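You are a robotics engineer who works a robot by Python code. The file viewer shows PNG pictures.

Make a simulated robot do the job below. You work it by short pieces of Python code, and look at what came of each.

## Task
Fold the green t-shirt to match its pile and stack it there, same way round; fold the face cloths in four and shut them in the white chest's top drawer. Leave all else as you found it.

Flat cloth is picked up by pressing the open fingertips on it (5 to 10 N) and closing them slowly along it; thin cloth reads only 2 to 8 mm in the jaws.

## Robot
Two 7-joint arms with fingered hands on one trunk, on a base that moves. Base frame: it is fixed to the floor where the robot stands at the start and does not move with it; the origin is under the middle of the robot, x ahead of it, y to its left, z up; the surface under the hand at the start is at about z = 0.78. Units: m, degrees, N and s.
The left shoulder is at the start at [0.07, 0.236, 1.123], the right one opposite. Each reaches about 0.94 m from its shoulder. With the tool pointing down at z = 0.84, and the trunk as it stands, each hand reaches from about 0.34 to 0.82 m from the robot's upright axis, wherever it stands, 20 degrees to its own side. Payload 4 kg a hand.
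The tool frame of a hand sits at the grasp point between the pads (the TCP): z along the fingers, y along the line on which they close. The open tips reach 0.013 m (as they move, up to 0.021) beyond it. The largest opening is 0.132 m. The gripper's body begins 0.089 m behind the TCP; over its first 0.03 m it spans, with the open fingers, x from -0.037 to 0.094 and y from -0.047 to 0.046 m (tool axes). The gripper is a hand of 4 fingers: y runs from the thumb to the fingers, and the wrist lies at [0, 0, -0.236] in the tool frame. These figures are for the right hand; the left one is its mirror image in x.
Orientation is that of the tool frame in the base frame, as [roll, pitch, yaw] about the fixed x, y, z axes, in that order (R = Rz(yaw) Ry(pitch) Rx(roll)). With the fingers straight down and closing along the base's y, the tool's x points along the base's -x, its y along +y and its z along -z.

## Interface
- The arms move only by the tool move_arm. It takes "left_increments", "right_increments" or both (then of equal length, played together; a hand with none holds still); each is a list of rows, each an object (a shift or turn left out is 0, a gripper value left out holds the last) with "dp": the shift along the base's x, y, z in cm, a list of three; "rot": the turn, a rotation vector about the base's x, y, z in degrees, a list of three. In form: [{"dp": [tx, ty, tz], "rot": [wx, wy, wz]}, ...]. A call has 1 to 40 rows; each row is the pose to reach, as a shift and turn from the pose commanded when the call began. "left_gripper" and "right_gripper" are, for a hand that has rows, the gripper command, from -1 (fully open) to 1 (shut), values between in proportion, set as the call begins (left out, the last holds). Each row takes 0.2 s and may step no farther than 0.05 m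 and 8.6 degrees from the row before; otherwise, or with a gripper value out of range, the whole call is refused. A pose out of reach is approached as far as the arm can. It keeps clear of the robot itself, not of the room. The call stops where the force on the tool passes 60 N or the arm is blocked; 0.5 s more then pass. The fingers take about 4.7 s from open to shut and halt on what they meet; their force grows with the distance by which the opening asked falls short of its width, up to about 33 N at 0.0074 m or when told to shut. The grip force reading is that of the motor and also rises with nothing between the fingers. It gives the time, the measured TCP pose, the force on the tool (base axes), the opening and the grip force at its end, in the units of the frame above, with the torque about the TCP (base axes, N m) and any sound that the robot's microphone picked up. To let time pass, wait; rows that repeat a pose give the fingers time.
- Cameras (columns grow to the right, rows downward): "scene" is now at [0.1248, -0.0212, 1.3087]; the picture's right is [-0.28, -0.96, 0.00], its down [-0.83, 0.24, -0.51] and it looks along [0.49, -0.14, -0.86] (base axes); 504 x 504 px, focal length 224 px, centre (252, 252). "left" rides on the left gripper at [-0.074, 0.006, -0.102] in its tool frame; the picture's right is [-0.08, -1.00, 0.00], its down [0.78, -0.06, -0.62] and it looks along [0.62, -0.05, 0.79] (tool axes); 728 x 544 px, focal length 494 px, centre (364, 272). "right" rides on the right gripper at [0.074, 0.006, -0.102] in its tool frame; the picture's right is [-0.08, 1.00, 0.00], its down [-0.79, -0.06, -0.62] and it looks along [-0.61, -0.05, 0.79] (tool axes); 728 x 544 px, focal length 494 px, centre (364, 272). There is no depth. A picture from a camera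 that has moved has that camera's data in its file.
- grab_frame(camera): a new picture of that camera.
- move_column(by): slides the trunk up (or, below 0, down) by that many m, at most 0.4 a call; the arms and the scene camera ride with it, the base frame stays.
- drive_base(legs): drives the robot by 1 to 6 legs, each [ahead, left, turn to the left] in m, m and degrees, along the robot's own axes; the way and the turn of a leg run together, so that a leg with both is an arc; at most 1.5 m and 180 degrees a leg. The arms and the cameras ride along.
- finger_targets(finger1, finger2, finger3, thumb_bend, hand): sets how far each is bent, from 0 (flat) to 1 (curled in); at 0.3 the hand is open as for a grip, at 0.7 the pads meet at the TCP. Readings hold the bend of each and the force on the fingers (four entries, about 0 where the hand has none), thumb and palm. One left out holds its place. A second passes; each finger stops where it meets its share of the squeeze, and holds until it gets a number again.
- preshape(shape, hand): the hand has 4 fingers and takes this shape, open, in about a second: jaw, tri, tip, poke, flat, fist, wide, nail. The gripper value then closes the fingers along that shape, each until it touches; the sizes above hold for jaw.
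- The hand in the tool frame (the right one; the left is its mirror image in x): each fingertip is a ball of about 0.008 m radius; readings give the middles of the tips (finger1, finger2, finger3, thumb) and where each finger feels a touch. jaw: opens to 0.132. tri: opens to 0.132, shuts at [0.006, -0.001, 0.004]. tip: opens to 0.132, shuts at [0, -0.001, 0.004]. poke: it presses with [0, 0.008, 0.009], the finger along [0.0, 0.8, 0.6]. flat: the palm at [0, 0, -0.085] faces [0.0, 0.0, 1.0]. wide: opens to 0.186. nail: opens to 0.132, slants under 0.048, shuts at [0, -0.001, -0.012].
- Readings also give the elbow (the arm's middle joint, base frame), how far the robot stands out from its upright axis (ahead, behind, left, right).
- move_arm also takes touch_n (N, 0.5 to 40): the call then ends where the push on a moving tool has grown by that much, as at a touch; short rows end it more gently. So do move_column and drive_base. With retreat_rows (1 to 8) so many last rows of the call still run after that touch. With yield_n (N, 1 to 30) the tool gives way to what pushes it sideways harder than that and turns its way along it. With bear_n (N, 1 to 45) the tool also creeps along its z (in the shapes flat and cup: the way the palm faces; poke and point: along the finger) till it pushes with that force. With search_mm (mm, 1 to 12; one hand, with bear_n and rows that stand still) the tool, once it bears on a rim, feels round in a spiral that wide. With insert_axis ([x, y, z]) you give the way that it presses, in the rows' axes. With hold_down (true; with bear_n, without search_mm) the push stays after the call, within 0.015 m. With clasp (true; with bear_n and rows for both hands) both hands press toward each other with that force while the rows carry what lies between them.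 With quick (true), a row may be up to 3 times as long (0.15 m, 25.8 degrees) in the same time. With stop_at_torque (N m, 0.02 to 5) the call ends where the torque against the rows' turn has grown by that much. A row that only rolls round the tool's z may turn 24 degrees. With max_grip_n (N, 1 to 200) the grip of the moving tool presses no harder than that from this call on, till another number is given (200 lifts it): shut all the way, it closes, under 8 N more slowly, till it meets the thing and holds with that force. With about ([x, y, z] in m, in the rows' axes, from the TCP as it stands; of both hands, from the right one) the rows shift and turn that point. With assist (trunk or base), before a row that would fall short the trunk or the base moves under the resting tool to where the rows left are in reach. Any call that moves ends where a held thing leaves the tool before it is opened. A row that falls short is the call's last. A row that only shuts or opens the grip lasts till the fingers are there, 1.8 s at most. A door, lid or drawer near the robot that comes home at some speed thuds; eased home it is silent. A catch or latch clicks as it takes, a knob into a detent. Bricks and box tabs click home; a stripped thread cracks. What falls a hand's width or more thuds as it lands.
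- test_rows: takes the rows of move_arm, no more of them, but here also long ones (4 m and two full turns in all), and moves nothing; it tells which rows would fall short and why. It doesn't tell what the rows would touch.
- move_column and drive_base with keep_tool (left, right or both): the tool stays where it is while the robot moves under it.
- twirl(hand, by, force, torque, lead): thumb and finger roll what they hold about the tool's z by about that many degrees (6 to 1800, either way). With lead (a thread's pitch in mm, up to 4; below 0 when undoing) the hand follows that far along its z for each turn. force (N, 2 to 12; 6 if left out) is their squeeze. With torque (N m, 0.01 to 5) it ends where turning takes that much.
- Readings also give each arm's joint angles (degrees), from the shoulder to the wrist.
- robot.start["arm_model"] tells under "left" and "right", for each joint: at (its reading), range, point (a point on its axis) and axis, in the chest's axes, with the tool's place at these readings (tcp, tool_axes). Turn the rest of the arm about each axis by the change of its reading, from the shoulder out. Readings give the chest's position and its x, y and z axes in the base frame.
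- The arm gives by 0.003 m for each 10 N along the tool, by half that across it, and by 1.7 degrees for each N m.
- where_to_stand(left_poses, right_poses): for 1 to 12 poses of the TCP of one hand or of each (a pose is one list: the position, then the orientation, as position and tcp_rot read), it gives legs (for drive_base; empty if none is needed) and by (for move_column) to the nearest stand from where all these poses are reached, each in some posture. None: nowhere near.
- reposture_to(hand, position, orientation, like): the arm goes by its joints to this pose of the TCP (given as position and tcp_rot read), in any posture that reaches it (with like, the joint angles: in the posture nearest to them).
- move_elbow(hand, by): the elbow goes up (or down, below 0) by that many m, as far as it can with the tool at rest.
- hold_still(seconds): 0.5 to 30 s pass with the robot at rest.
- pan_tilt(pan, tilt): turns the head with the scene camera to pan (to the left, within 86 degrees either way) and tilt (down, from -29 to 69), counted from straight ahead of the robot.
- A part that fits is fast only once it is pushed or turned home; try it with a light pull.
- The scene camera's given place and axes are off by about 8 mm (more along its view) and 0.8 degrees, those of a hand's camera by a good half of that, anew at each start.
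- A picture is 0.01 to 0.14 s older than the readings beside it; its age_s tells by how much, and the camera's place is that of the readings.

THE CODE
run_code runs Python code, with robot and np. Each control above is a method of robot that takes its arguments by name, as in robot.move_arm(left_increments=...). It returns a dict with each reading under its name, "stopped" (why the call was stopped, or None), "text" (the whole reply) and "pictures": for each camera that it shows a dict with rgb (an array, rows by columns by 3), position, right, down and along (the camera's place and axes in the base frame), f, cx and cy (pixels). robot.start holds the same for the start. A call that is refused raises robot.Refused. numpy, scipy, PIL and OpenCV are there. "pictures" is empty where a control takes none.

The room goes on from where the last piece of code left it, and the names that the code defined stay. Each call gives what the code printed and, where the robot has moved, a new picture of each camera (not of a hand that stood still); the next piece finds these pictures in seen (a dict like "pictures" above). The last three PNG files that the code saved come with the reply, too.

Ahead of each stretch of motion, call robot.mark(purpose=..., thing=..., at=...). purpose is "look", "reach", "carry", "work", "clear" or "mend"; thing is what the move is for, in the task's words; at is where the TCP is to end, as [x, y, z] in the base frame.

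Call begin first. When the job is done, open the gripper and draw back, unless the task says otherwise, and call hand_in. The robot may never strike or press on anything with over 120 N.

Request:
begin()

```text
The code runs in /workdir/runs/start0.
clock: 0.0
left_position: [0.474, 0.0939, 0.9424]
left_tcp_rot: [-179.7, -0.1, 179.7]
left_force: [0.0, 0.0, 0.0]
left_wrist_torque: [0.0, 0.0, 0.0]
left_width: 0.132
left_grasp_force: 0.1
left_shape: jaw
left_bend: [0.3, 0.3, 0.3, 0.3]
left_finger forces: [0.0, 0.0, 0.1, 0.0, 0.0, 0.0]
left_fingertips: [[-0.0223, 0.0745, 0.0052], [-0.0004, 0.0742, 0.0051], [0.0227, 0.0746, 0.0054], [-0.0004, -0.0757, 0.004]]
left_joint angles: [129.1, 23.6, -115.5, 111.7, -68.5, 29.8, -94.4]
left_elbow: [0.3342, 0.3479, 1.3199]
right_position: [0.5262, -0.3285, 0.9835]
right_tcp_rot: [-179.8, -0.2, -179.8]
right_force: [0.0, 0.0, 0.0]
right_wrist_torque: [0.0, 0.0, 0.0]
right_width: 0.132
right_grasp_force: 0.0
right_shape: jaw
right_bend: [0.3, 0.3, 0.3, 0.3]
right_finger forces: [0.0, 0.1, 0.0, 0.0, 0.0, 0.1]
right_fingertips: [[0.0229, 0.0741, 0.0043], [-0.0002, 0.0739, 0.0056], [-0.0243, 0.0747, 0.0049], [-0.0006, -0.0756, 0.0038]]
right_joint angles: [140.6, 42.4, -135.0, 99.3, -78.4, 33.2, 45.7]
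right_elbow: [0.2599, -0.4529, 1.3181]
trunk travel left (down, up): [-0.602, 0.338]
robot x, y, heading: [-0.0008, 0.0007, 0.1]
stands out: [0.58, 0.29, 0.42, 0.54]
chest position: [0.004, -0.0007, 1.1225]
chest axes: [[1.0, 0.0, -0.0035], [0.0, 1.0, 0.0007], [0.0035, -0.0007, 1.0]]
head pan, tilt: [-16.1, 59.1]
at 0 s; pictures: scene, right, left
```

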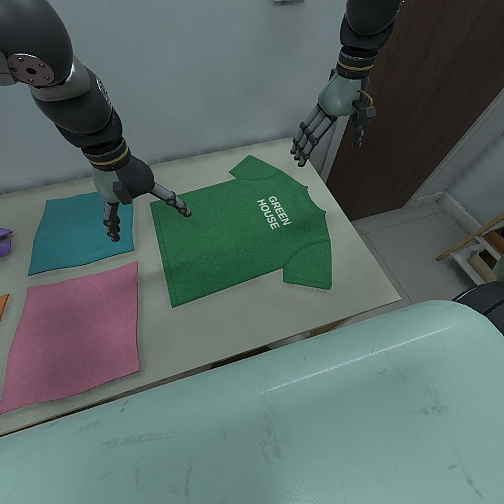

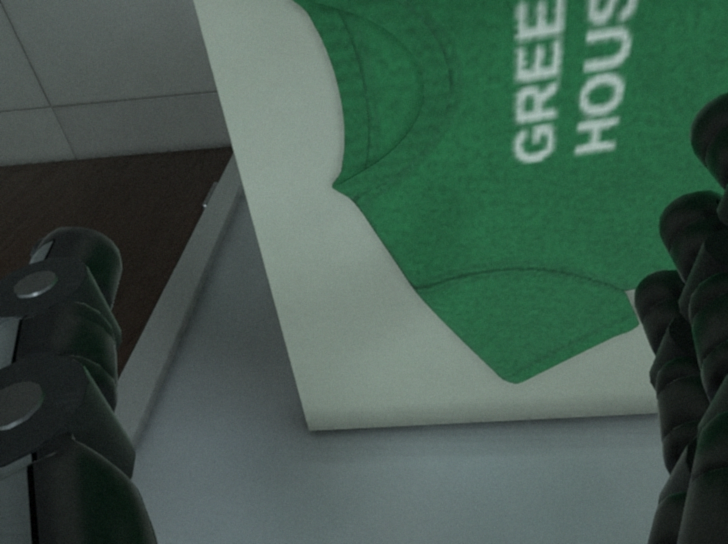

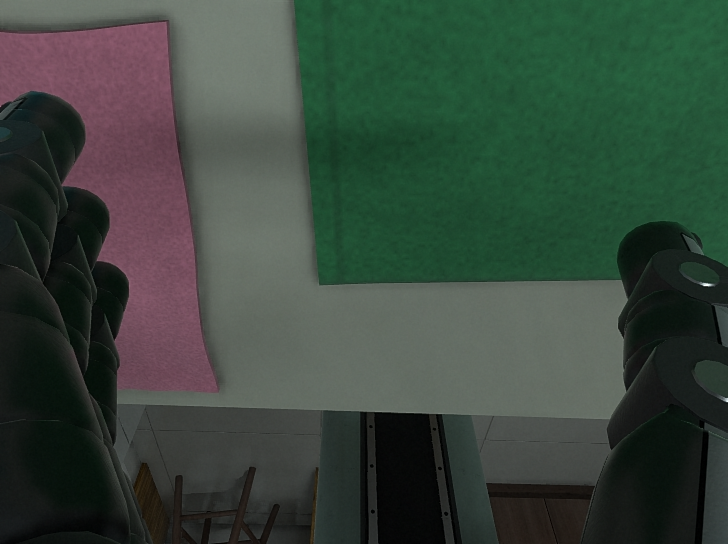

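```python
from PIL import Image
import cv2
print(robot.start.keys())
S0=robot.start['pictures']
for k,v in S0.items(): print(k,{a:b for a,b in v.items() if a!='rgb'})
def save(p,name,s=2):
    im=Image.fromarray(np.asarray(p['rgb']).astype(np.uint8)); im=im.resize((im.width*s,im.height*s),Image.LANCZOS); im.save(name)
def grab(c):
    r=robot.grab_frame(camera=c)
    return r['pictures'][c]
save(S0['scene'],'s0.png',3)
robot.mark(purpose='look',thing='pile of t-shirts and white chest',at=[0.474,0.094,0.942])
r=robot.pan_tilt(pan=45,tilt=45)
print(r['text'])
P1=grab('scene'); save(P1,'s1.png',3)
```

```text
dict_keys(['stopped', 'text', 'clock', 'left_position', 'left_tcp_rot', 'left_force', 'left_wrist_torque', 'left_width', 'left_grasp_force', 'left_shape', 'left_bend', 'left_finger forces', 'left_fingertips', 'left_joint angles', 'left_elbow', 'right_position', 'right_tcp_rot', 'right_force', 'right_wrist_torque', 'right_width', 'right_grasp_force', 'right_shape', 'right_bend', 'right_finger forces', 'right_fingertips', 'right_joint angles', 'right_elbow', 'trunk travel left (down, up)', 'robot x, y, heading', 'stands out', 'chest position', 'chest axes', 'head pan, tilt', 'pictures', 'arm_model'])
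scene {'position': array([ 0.1248, -0.0212,  1.3087]), 'right': array([-2.766e-01, -9.610e-01,  3.000e-04]), 'down': array([-0.8263,  0.2377, -0.5106]), 'along': array([ 0.4906, -0.1415, -0.8598]), 'f': 223.5, 'cx': 252.0, 'cy': 252.0, 'age_s': 0.114}
right {'position': array([ 0.451 , -0.3227,  1.0848]), 'right': array([ 0.0761,  0.9971, -0.0049]), 'down': array([ 0.7881, -0.0573,  0.6129]), 'along': array([ 0.6108, -0.0505, -0.7902]), 'f': 494.2, 'cx': 364.0, 'cy': 272.0, 'age_s': 0.137}
left {'position': array([0.5485, 0.0998, 1.0439]), 'right': array([ 0.0711, -0.9974,  0.0055]), 'down': array([-0.7826, -0.0524,  0.6202]), 'along': array([-0.6184, -0.0484, -0.7844]), 'f': 494.2, 'cx': 364.0, 'cy': 272.0, 'age_s': 0.123}
clock: 1.7
left_position: [0.4741, 0.0935, 0.9427]
left_tcp_rot: [-179.8, -0.2, 179.7]
left_force: [0.0, 0.1, 0.1]
left_wrist_torque: [-0.03, -0.01, 0.01]
left_width: 0.132
left_grasp_force: 0.0
left_shape: jaw
left_bend: [0.3, 0.3, 0.3, 0.3]
left_finger forces: [0.0, 0.0, 0.0, 0.0, 0.0, 0.0]
left_fingertips: [[-0.0223, 0.0745, 0.0052], [-0.0004, 0.0742, 0.0051], [0.0227, 0.0746, 0.0054], [-0.0004, -0.0757, 0.004]]
left_joint angles: [129.1, 23.4, -115.5, 111.6, -68.5, 30.0, -94.4]
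left_elbow: [0.335, 0.348, 1.3209]
right_position: [0.526, -0.3284, 0.9835]
right_tcp_rot: [-179.8, -0.3, -179.8]
right_force: [0.2, 0.2, 0.2]
right_wrist_torque: [-0.03, 0.02, 0.0]
right_width: 0.132
right_grasp_force: 0.0
right_shape: jaw
right_bend: [0.3, 0.3, 0.3, 0.3]
right_finger forces: [0.0, 0.1, 0.1, 0.0, 0.0, 0.0]
right_fingertips: [[0.0229, 0.0741, 0.0043], [-0.0002, 0.0739, 0.0056], [-0.0243, 0.0747, 0.0049], [-0.0006, -0.0756, 0.0038]]
right_joint angles: [140.6, 42.4, -135.0, 99.3, -78.4, 33.3, 45.6]
right_elbow: [0.2599, -0.4529, 1.3181]
trunk travel left (down, up): [-0.602, 0.338]
robot x, y, heading: [-0.0008, 0.0007, 0.1]
stands out: [0.58, 0.29, 0.42, 0.54]
chest position: [0.004, -0.0007, 1.1225]
chest axes: [[1.0, 0.0, -0.0035], [0.0, 1.0, 0.0007], [0.0035, -0.0007, 1.0]]
head pan, tilt: [45.0, 44.9]
at 2 s; pictures: scene, s0.png, s1.png
```

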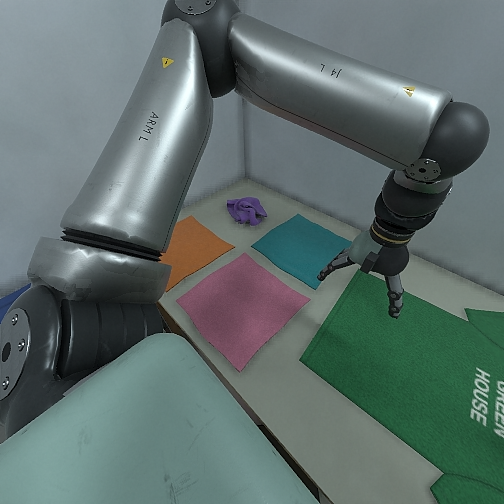

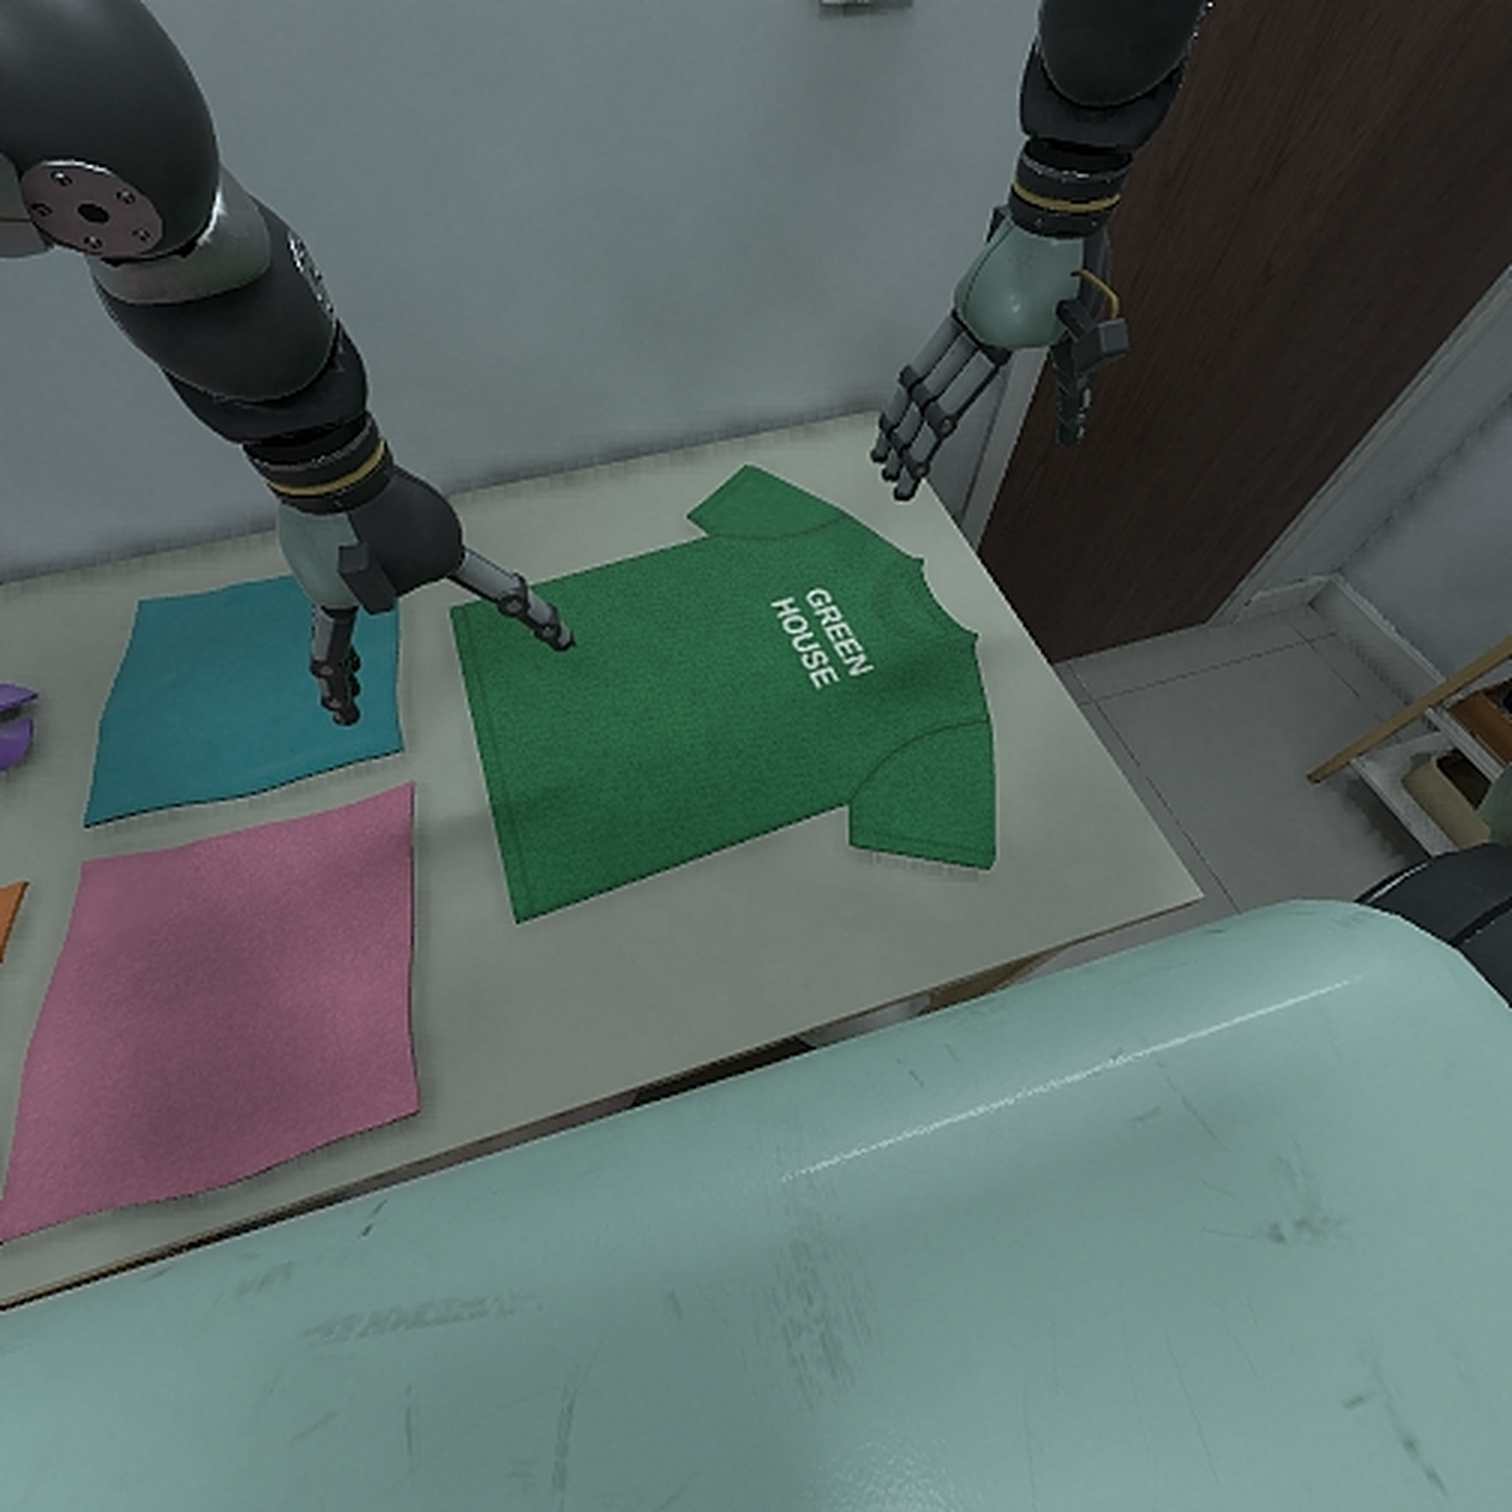

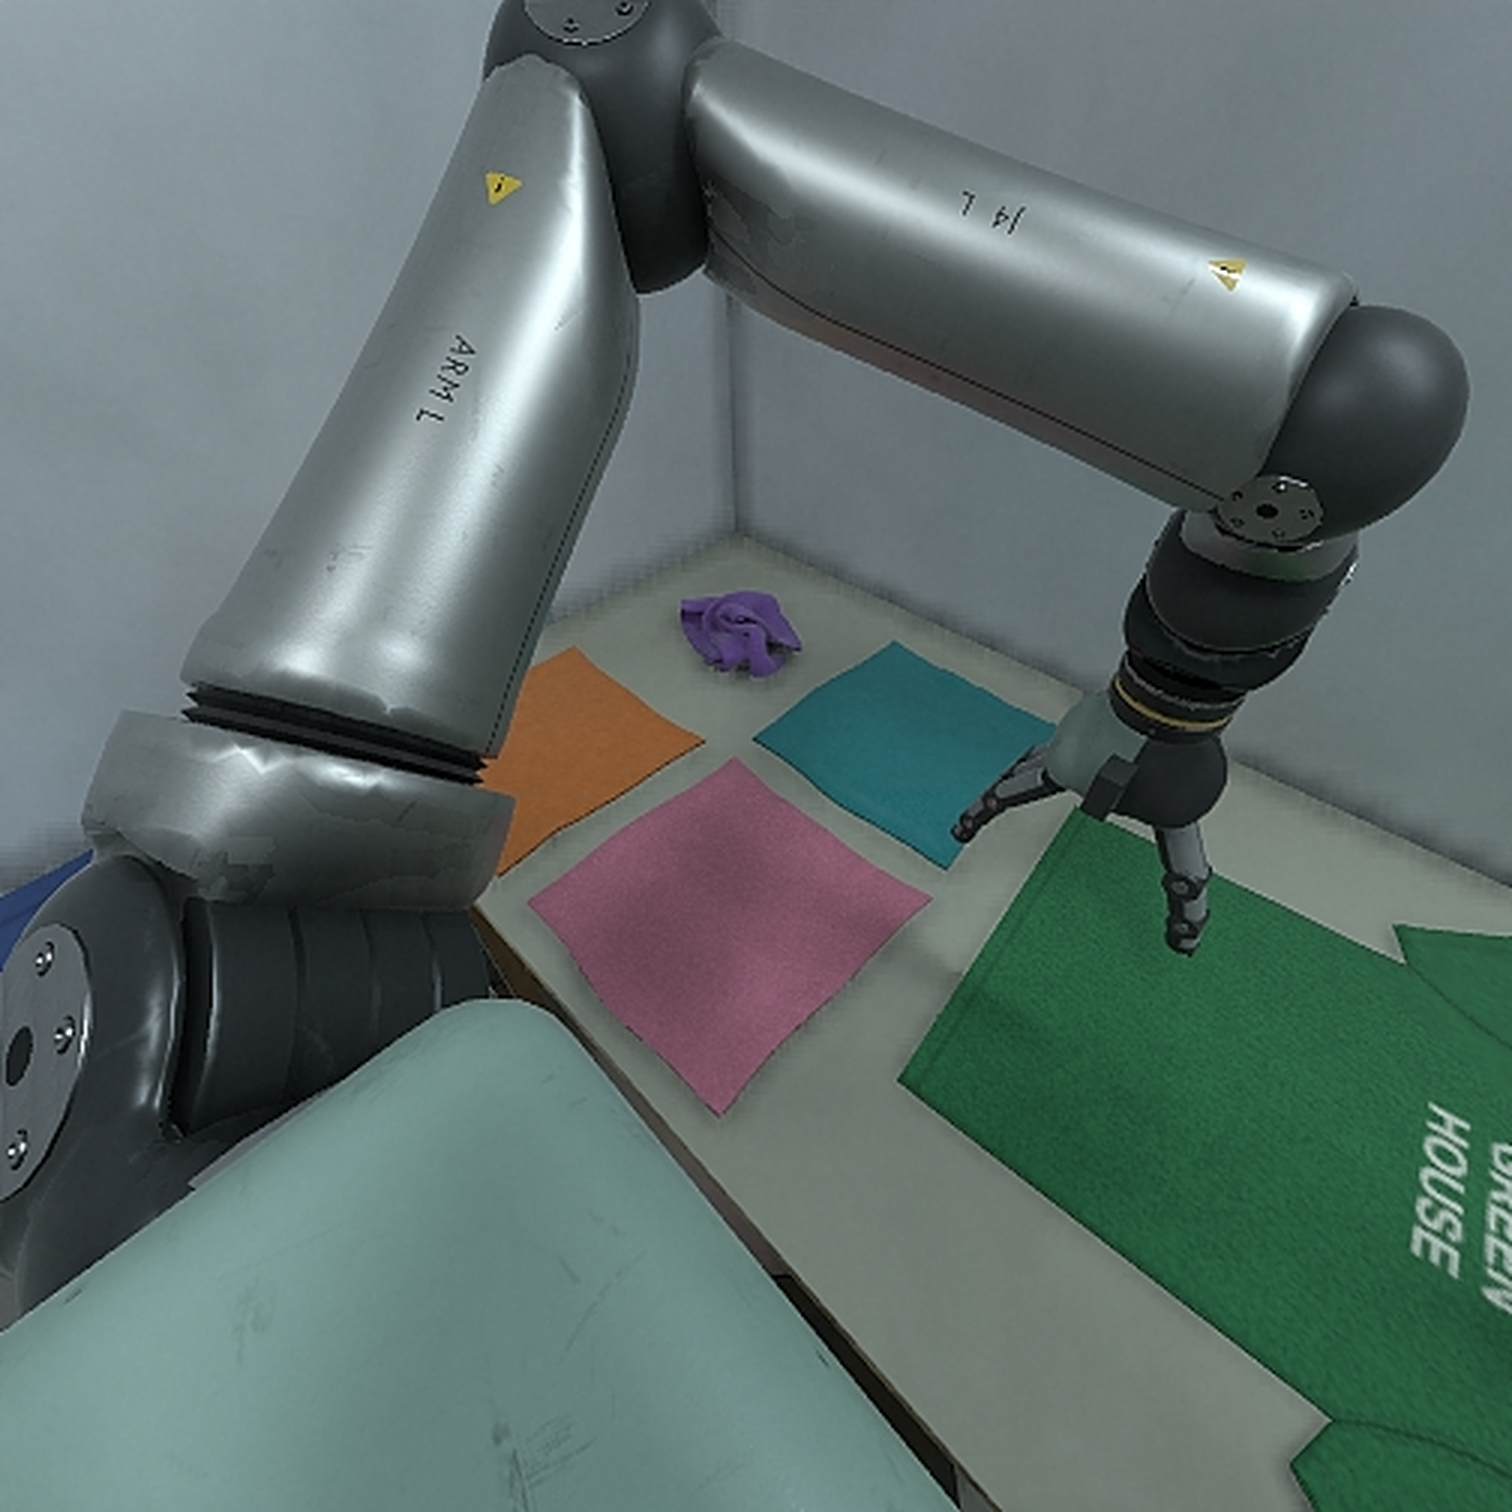

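```python
r=robot.pan_tilt(pan=86,tilt=25)
P2=grab('scene'); save(P2,'s1.png',2)
r=robot.pan_tilt(pan=-86,tilt=25)
P3=grab('scene'); save(P3,'s2.png',2)
```

```text
at 6 s; pictures: scene, s1.png, s2.png
```

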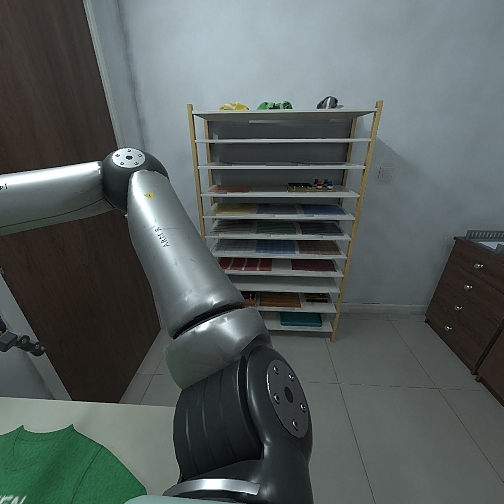

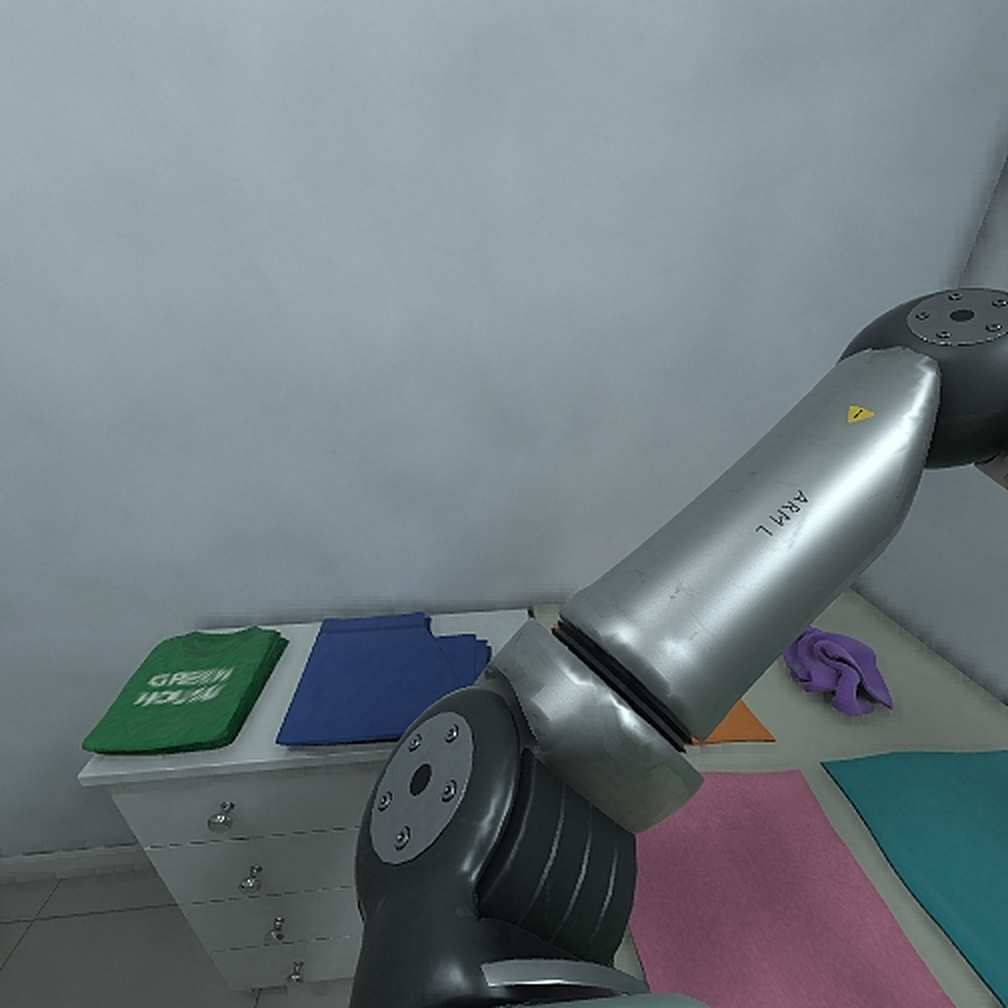

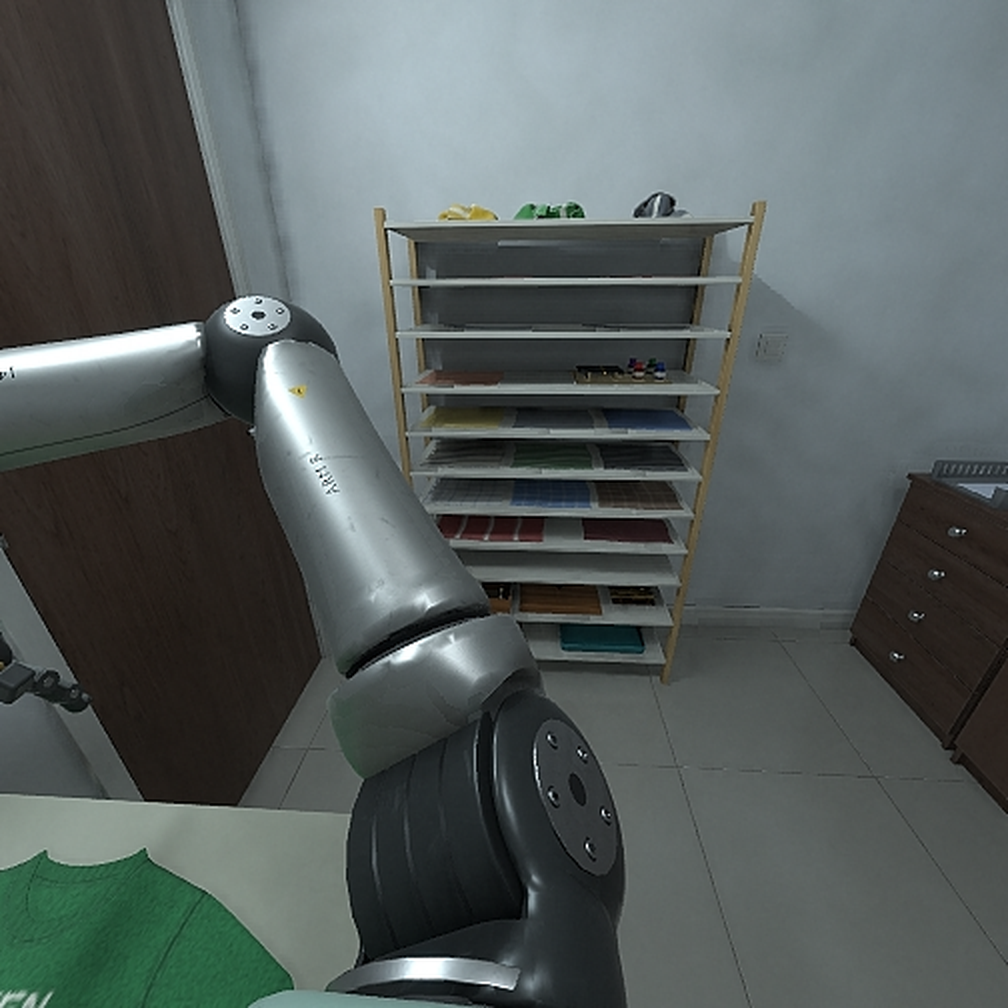

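```python
def ray(p,u,v):
    d=np.array(p['along'])+np.array(p['right'])*(u-p['cx'])/p['f']+np.array(p['down'])*(v-p['cy'])/p['f']
    return d
def onz(p,u,v,z):
    d=ray(p,u,v); o=np.array(p['position']); return o+d*(z-o[2])/d[2]
def proj(p,X):
    X=np.asarray(X,float)-np.array(p['position']); z=X@np.array(p['along'])
    return np.stack([p['cx']+p['f']*(X@np.array(p['right']))/z,p['cy']+p['f']*(X@np.array(p['down']))/z],-1)
def top(p,z,x0,x1,y0,y1,name,res=0.001,grid=0.05):
    # up = +x, left=+y
    xs=np.arange(x1,x0,-res); ys=np.arange(y1,y0,-res)
    X,Y=np.meshgrid(xs,ys,indexing='ij'); W=np.stack([X,Y,np.full_like(X,z)],-1)
    uv=proj(p,W).astype(np.float32)
    ok=((W-np.array(p['position']))@np.array(p['along']))>0
    im=cv2.remap(np.asarray(p['rgb']).astype(np.uint8),uv[...,0]-0.5,uv[...,1]-0.5,cv2.INTER_CUBIC)
    im[~ok]=0
    im=np.ascontiguousarray(im); raw=im.copy()
    if grid:
        ov=im.copy()
        for x in np.arange(np.ceil(x0/grid)*grid,x1,grid):
            r=int(round((x1-x)/res)); cv2.line(ov,(0,r),(im.shape[1],r),(255,255,0),1)
        for y in np.arange(np.ceil(y0/grid)*grid,y1,grid):
            c=int(round((y1-y)/res)); cv2.line(ov,(c,0),(c,im.shape[0]),(255,255,0),1)
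        im=cv2.addWeighted(im,0.75,ov,0.25,0)
        for x in np.arange(np.ceil(x0/grid)*grid,x1,grid):
            r=int(round((x1-x)/res)); cv2.putText(im,'%.2f'%x,(2,r-2),0,0.4,(255,255,255),1)
        for y in np.arange(np.ceil(y0/grid)*grid,y1,grid):
            c=int(round((y1-y)/res)); cv2.putText(im,'%.2f'%y,(c+1,12),0,0.4,(255,255,255),1)
    if name: Image.fromarray(im).save(name)
    return raw
def tri(obs):
    A=np.zeros((3,3));b=np.zeros(3)
    for p,u,v in obs:
        d=ray(p,u,v);d/=np.linalg.norm(d);M=np.eye(3)-np.outer(d,d);A+=M;b+=M@np.array(p['position'])
    return np.linalg.solve(A,b)
top(S0['scene'],0.78,0.15,0.95,-0.6,0.6,'t0.png')
top(P1,0.78,0.15,0.95,-0.2,1.1,'t1.png')
top(P2,0.80,-0.7,0.95,0.2,1.3,'t2.png',res=0.0012)
print(tri([(S0['scene'],172,307),(S0['left'],319,284)]),tri([(S0['scene'],139.5,371),(S0['left'],218,391)]),tri([(S0['scene'],137.5,261),(S0['left'],167,21)]))
print(tri([(S0['scene'],250,155),(S0['right'],517,383)]),tri([(S0['scene'],307,186.5),(S0['right'],333,185)]),tri([(S0['scene'],293,137),(S0['right'],309,430)]))
print({a:b for a,b in P2.items() if a!='rgb'})
print(robot.start['arm_model'])
```

```text
[0.33057753 0.11565472 0.78413037] [0.21252969 0.1949923  0.78567398] [0.48731155 0.19427526 0.77522185]
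[ 0.81522707 -0.21257989  0.7912679 ] [ 0.61254694 -0.35476682  0.78249912] [ 0.90478222 -0.41814777  0.76990585]
{'position': array([0.0621, 0.1004, 1.3627]), 'right': array([ 0.9974, -0.0718, -0.0035]), 'down': array([-0.0334, -0.4196, -0.9071]), 'along': array([ 0.0636,  0.9049, -0.4209]), 'f': 223.5, 'cx': 252.0, 'cy': 252.0, 'age_s': 0.11}
{'left': {'at': [129.11, 23.55, -115.48, 111.7, -68.49, 29.84, -94.41], 'range': [[-66.0, 170.0], [-23.0, 147.0], [-147.0, 147.0], [2.0, 144.0], [-84.0, 84.0], [-115.0, 115.0], [-172.0, 172.0]], 'point': [[0.0661, 0.1631, 0.0004], [0.0661, 0.2363, 0.0003], [0.14, 0.278, 0.0608], [0.3297, 0.3493, 0.1987], [0.427, 0.0945, 0.1273], [0.4662, 0.0969, 0.0594], [0.4665, 0.0965, 0.0044]], 'axis': [[0.0, -1.0, 0.0007], [-0.6336, 0.0006, 0.7737], [-0.7092, -0.4, -0.5805], [0.4389, 0.3938, -0.8076], [-0.863, -0.0657, -0.501], [-0.072, 0.9974, -0.0067], [-0.0044, 0.0064, 1.0]], 'slides': [False, False, False, False, False, False, False], 'tcp': [0.4673, 0.0954, -0.177], 'tool_axes': [[-1.0, 0.0049, -0.0044], [0.0049, 1.0, -0.0064], [0.0044, -0.0064, -1.0]]}, 'right': {'at': [140.57, 42.39, -134.98, 99.31, -78.38, 33.2, 45.65], 'range': [[-66.0, 170.0], [-23.0, 147.0], [-147.0, 147.0], [2.0, 144.0], [-84.0, 84.0], [-115.0, 115.0], [-172.0, 172.0]], 'point': [[0.0661, -0.1614, 0.0006], [0.0661, -0.2347, 0.0007], [0.1147, -0.3049, 0.0604], [0.255, -0.4523, 0.1972], [0.4873, -0.2955, 0.167], [0.5184, -0.3258, 0.1016], [0.5185, -0.3261, 0.0466]], 'axis': [[0.0, -1.0, 0.0007], [0.7747, -0.0005, -0.6324], [0.4671, -0.6737, 0.5727], [-0.2467, 0.5226, 0.8161], [0.5983, -0.5803, 0.5525], [0.697, 0.717, -0.0016], [0.0032, -0.0054, -1.0]], 'slides': [False, False, False, False, False, False, False], 'tcp': [0.5191, -0.3271, -0.1348], 'tool_axes': [[-1.0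, -0.0028, -0.0031], [-0.0028, 1.0, -0.0054], [0.0032, -0.0054, -1.0]]}}
at 6 s; pictures: t0.png, t1.png, t2.png
```

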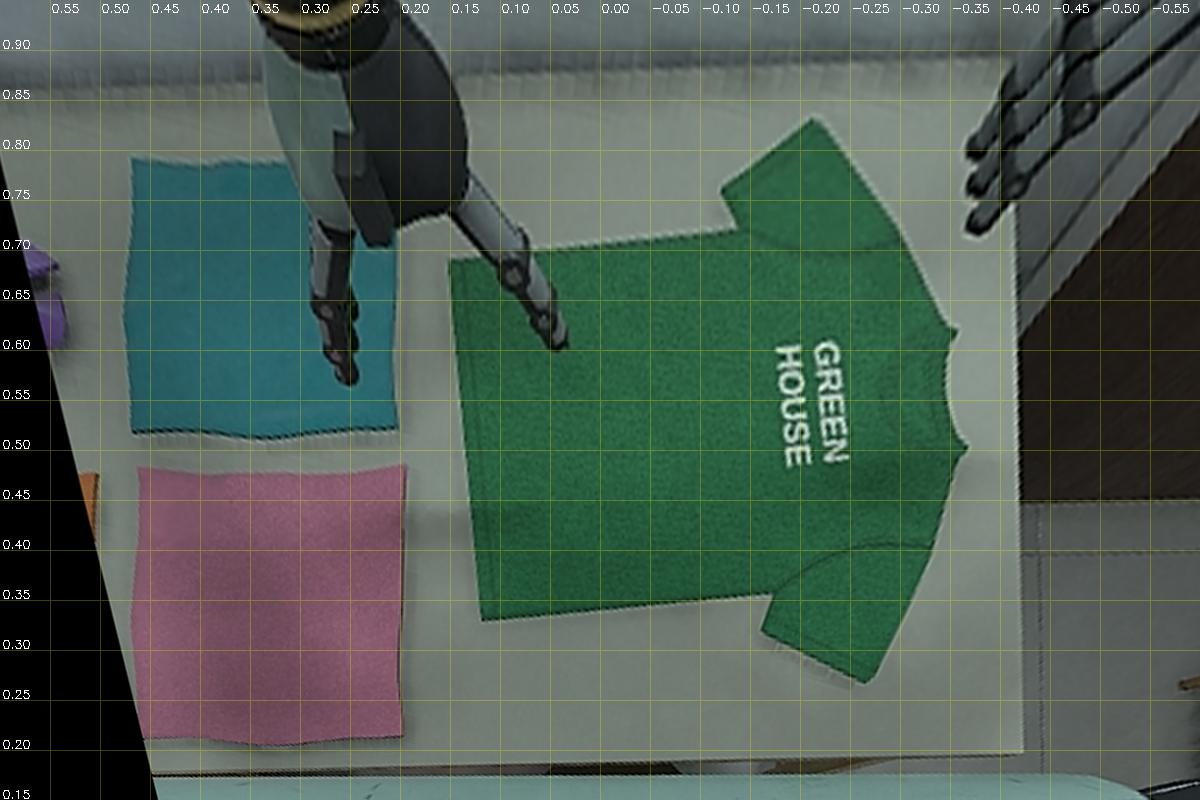

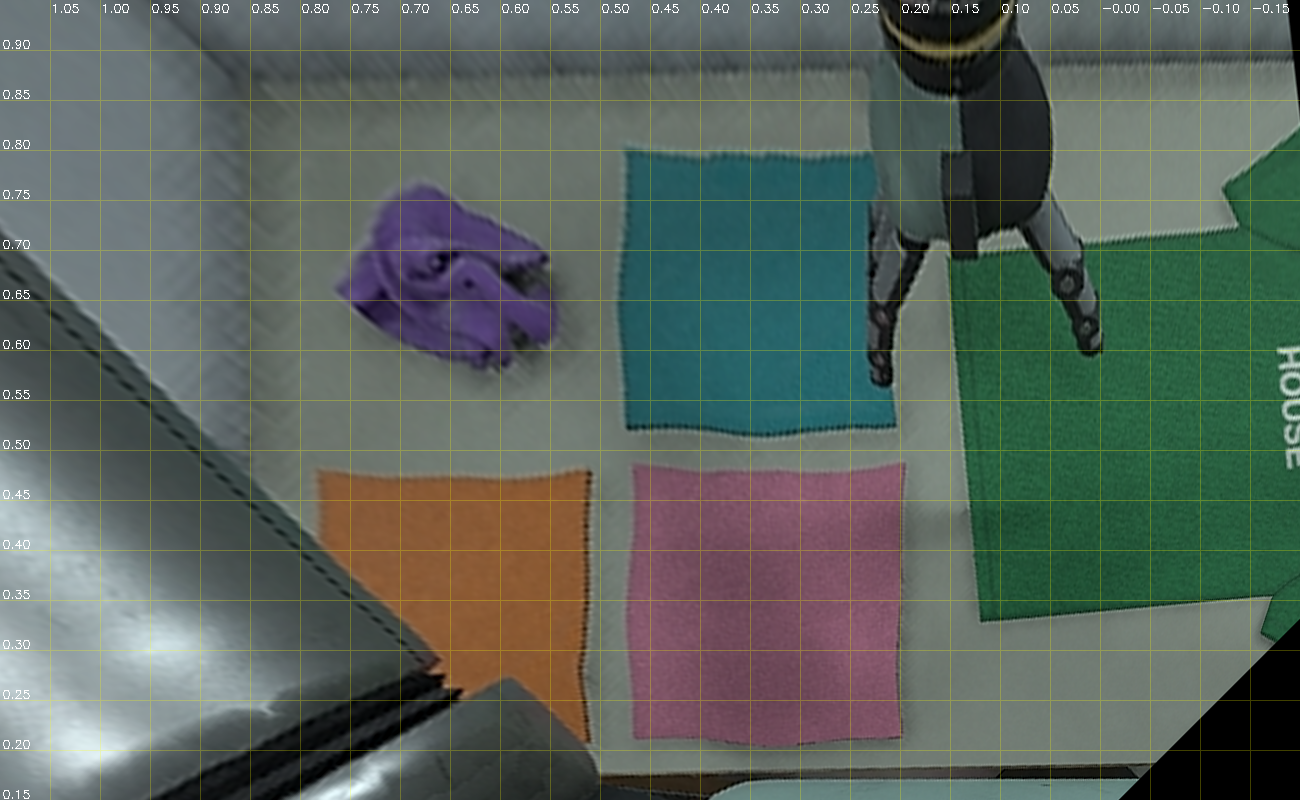

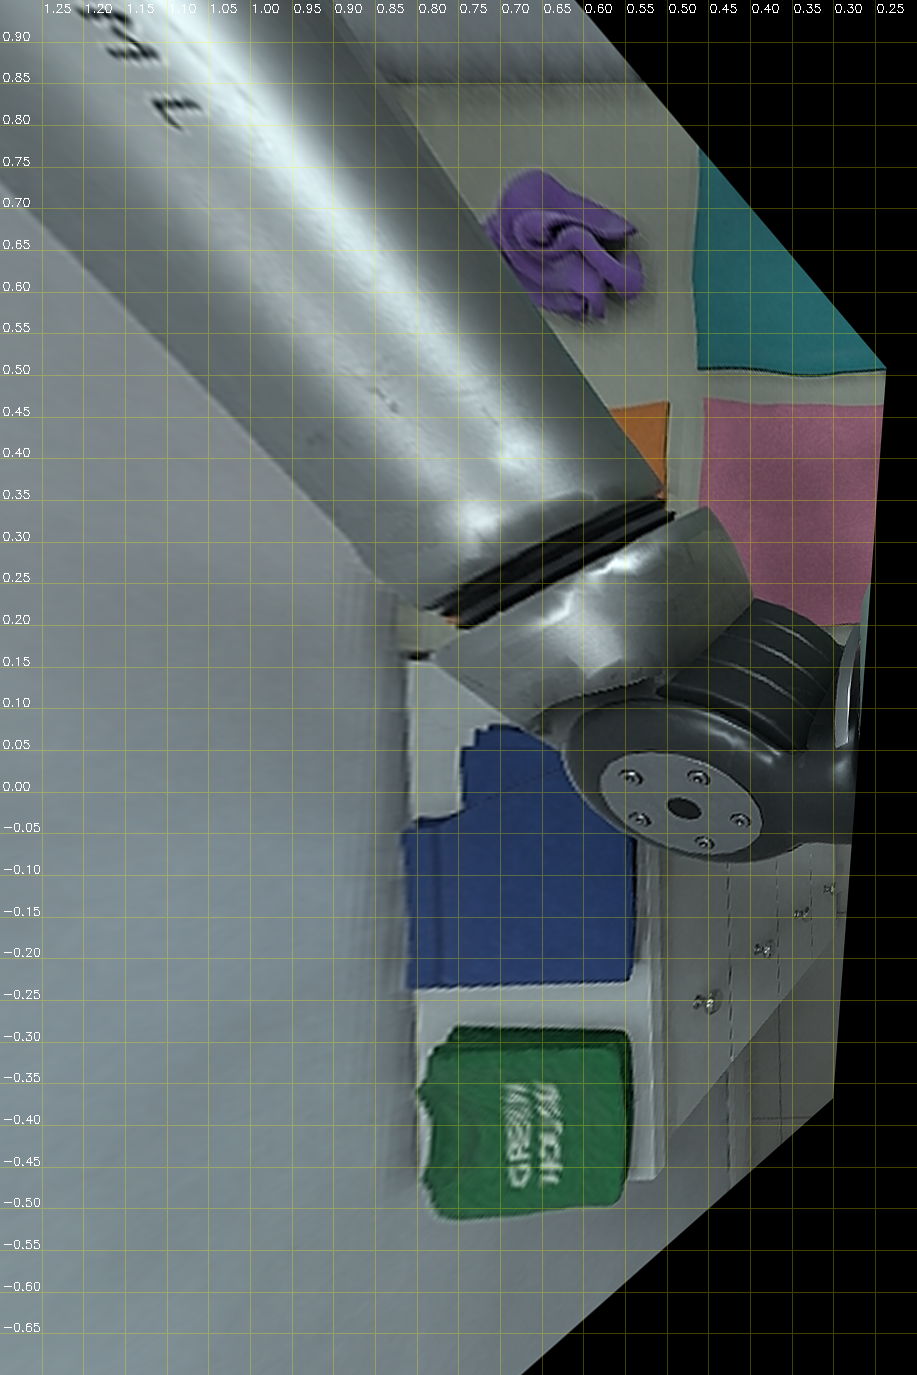

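```python
import datetime
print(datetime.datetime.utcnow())
robot.mark(purpose='look',thing='pile of green t-shirts',at=[0.474,0.094,1.122])
r=robot.move_column(by=0.18)
r=robot.pan_tilt(pan=86,tilt=42)
print(r['text'])
P4=grab('scene'); save(P4,'s1.png',3)
def crop(p,u0,v0,u1,v1,name,s=6):
    im=Image.fromarray(np.asarray(p['rgb']).astype(np.uint8)).crop((u0,v0,u1,v1)); im=im.resize((im.width*s,im.height*s),Image.BICUBIC); im.save(name)
crop(P2,20,290,200,500,'c2.png',6)
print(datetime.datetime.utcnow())
```

```text
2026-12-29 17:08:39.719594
clock: 12.0
left_position: [0.4741, 0.0941, 1.1222]
left_tcp_rot: [-179.8, -0.2, 179.7]
left_force: [0.1, 0.1, -0.2]
left_wrist_torque: [-0.02, 0.03, 0.0]
left_width: 0.132
left_grasp_force: 0.1
left_shape: jaw
left_bend: [0.3, 0.3, 0.3, 0.3]
left_finger forces: [0.1, 0.1, 0.0, 0.1, 0.0, 0.0]
left_fingertips: [[-0.0223, 0.0745, 0.0052], [-0.0004, 0.0742, 0.0051], [0.0227, 0.0746, 0.0054], [-0.0004, -0.0757, 0.004]]
left_joint angles: [129.2, 23.5, -115.5, 111.7, -68.5, 30.0, -94.4]
left_elbow: [0.334, 0.348, 1.5]
right_position: [0.5262, -0.3284, 1.1633]
right_tcp_rot: [-179.8, -0.3, -179.8]
right_force: [0.2, 0.3, 0.2]
right_wrist_torque: [-0.05, 0.04, 0.0]
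right_width: 0.132
right_grasp_force: 0.0
right_shape: jaw
right_bend: [0.3, 0.3, 0.3, 0.3]
right_finger forces: [0.0, 0.0, 0.1, 0.0, 0.1, 0.1]
right_fingertips: [[0.0229, 0.0741, 0.0043], [-0.0002, 0.0739, 0.0056], [-0.0243, 0.0747, 0.0049], [-0.0006, -0.0756, 0.0038]]
right_joint angles: [140.6, 42.4, -135.0, 99.3, -78.4, 33.3, 45.6]
right_elbow: [0.2589, -0.4531, 1.4978]
trunk travel left (down, up): [-0.782, 0.158]
robot x, y, heading: [-0.0008, 0.0007, 0.1]
stands out: [0.58, 0.29, 0.42, 0.54]
chest position: [0.0048, -0.0008, 1.3019]
chest axes: [[1.0, 0.0, -0.0035], [0.0, 1.0, 0.0007], [0.0035, -0.0007, 1.0]]
head pan, tilt: [86.0, 42.1]
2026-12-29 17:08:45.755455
at 12 s; pictures: scene, right, left, s1.png, c2.png
```

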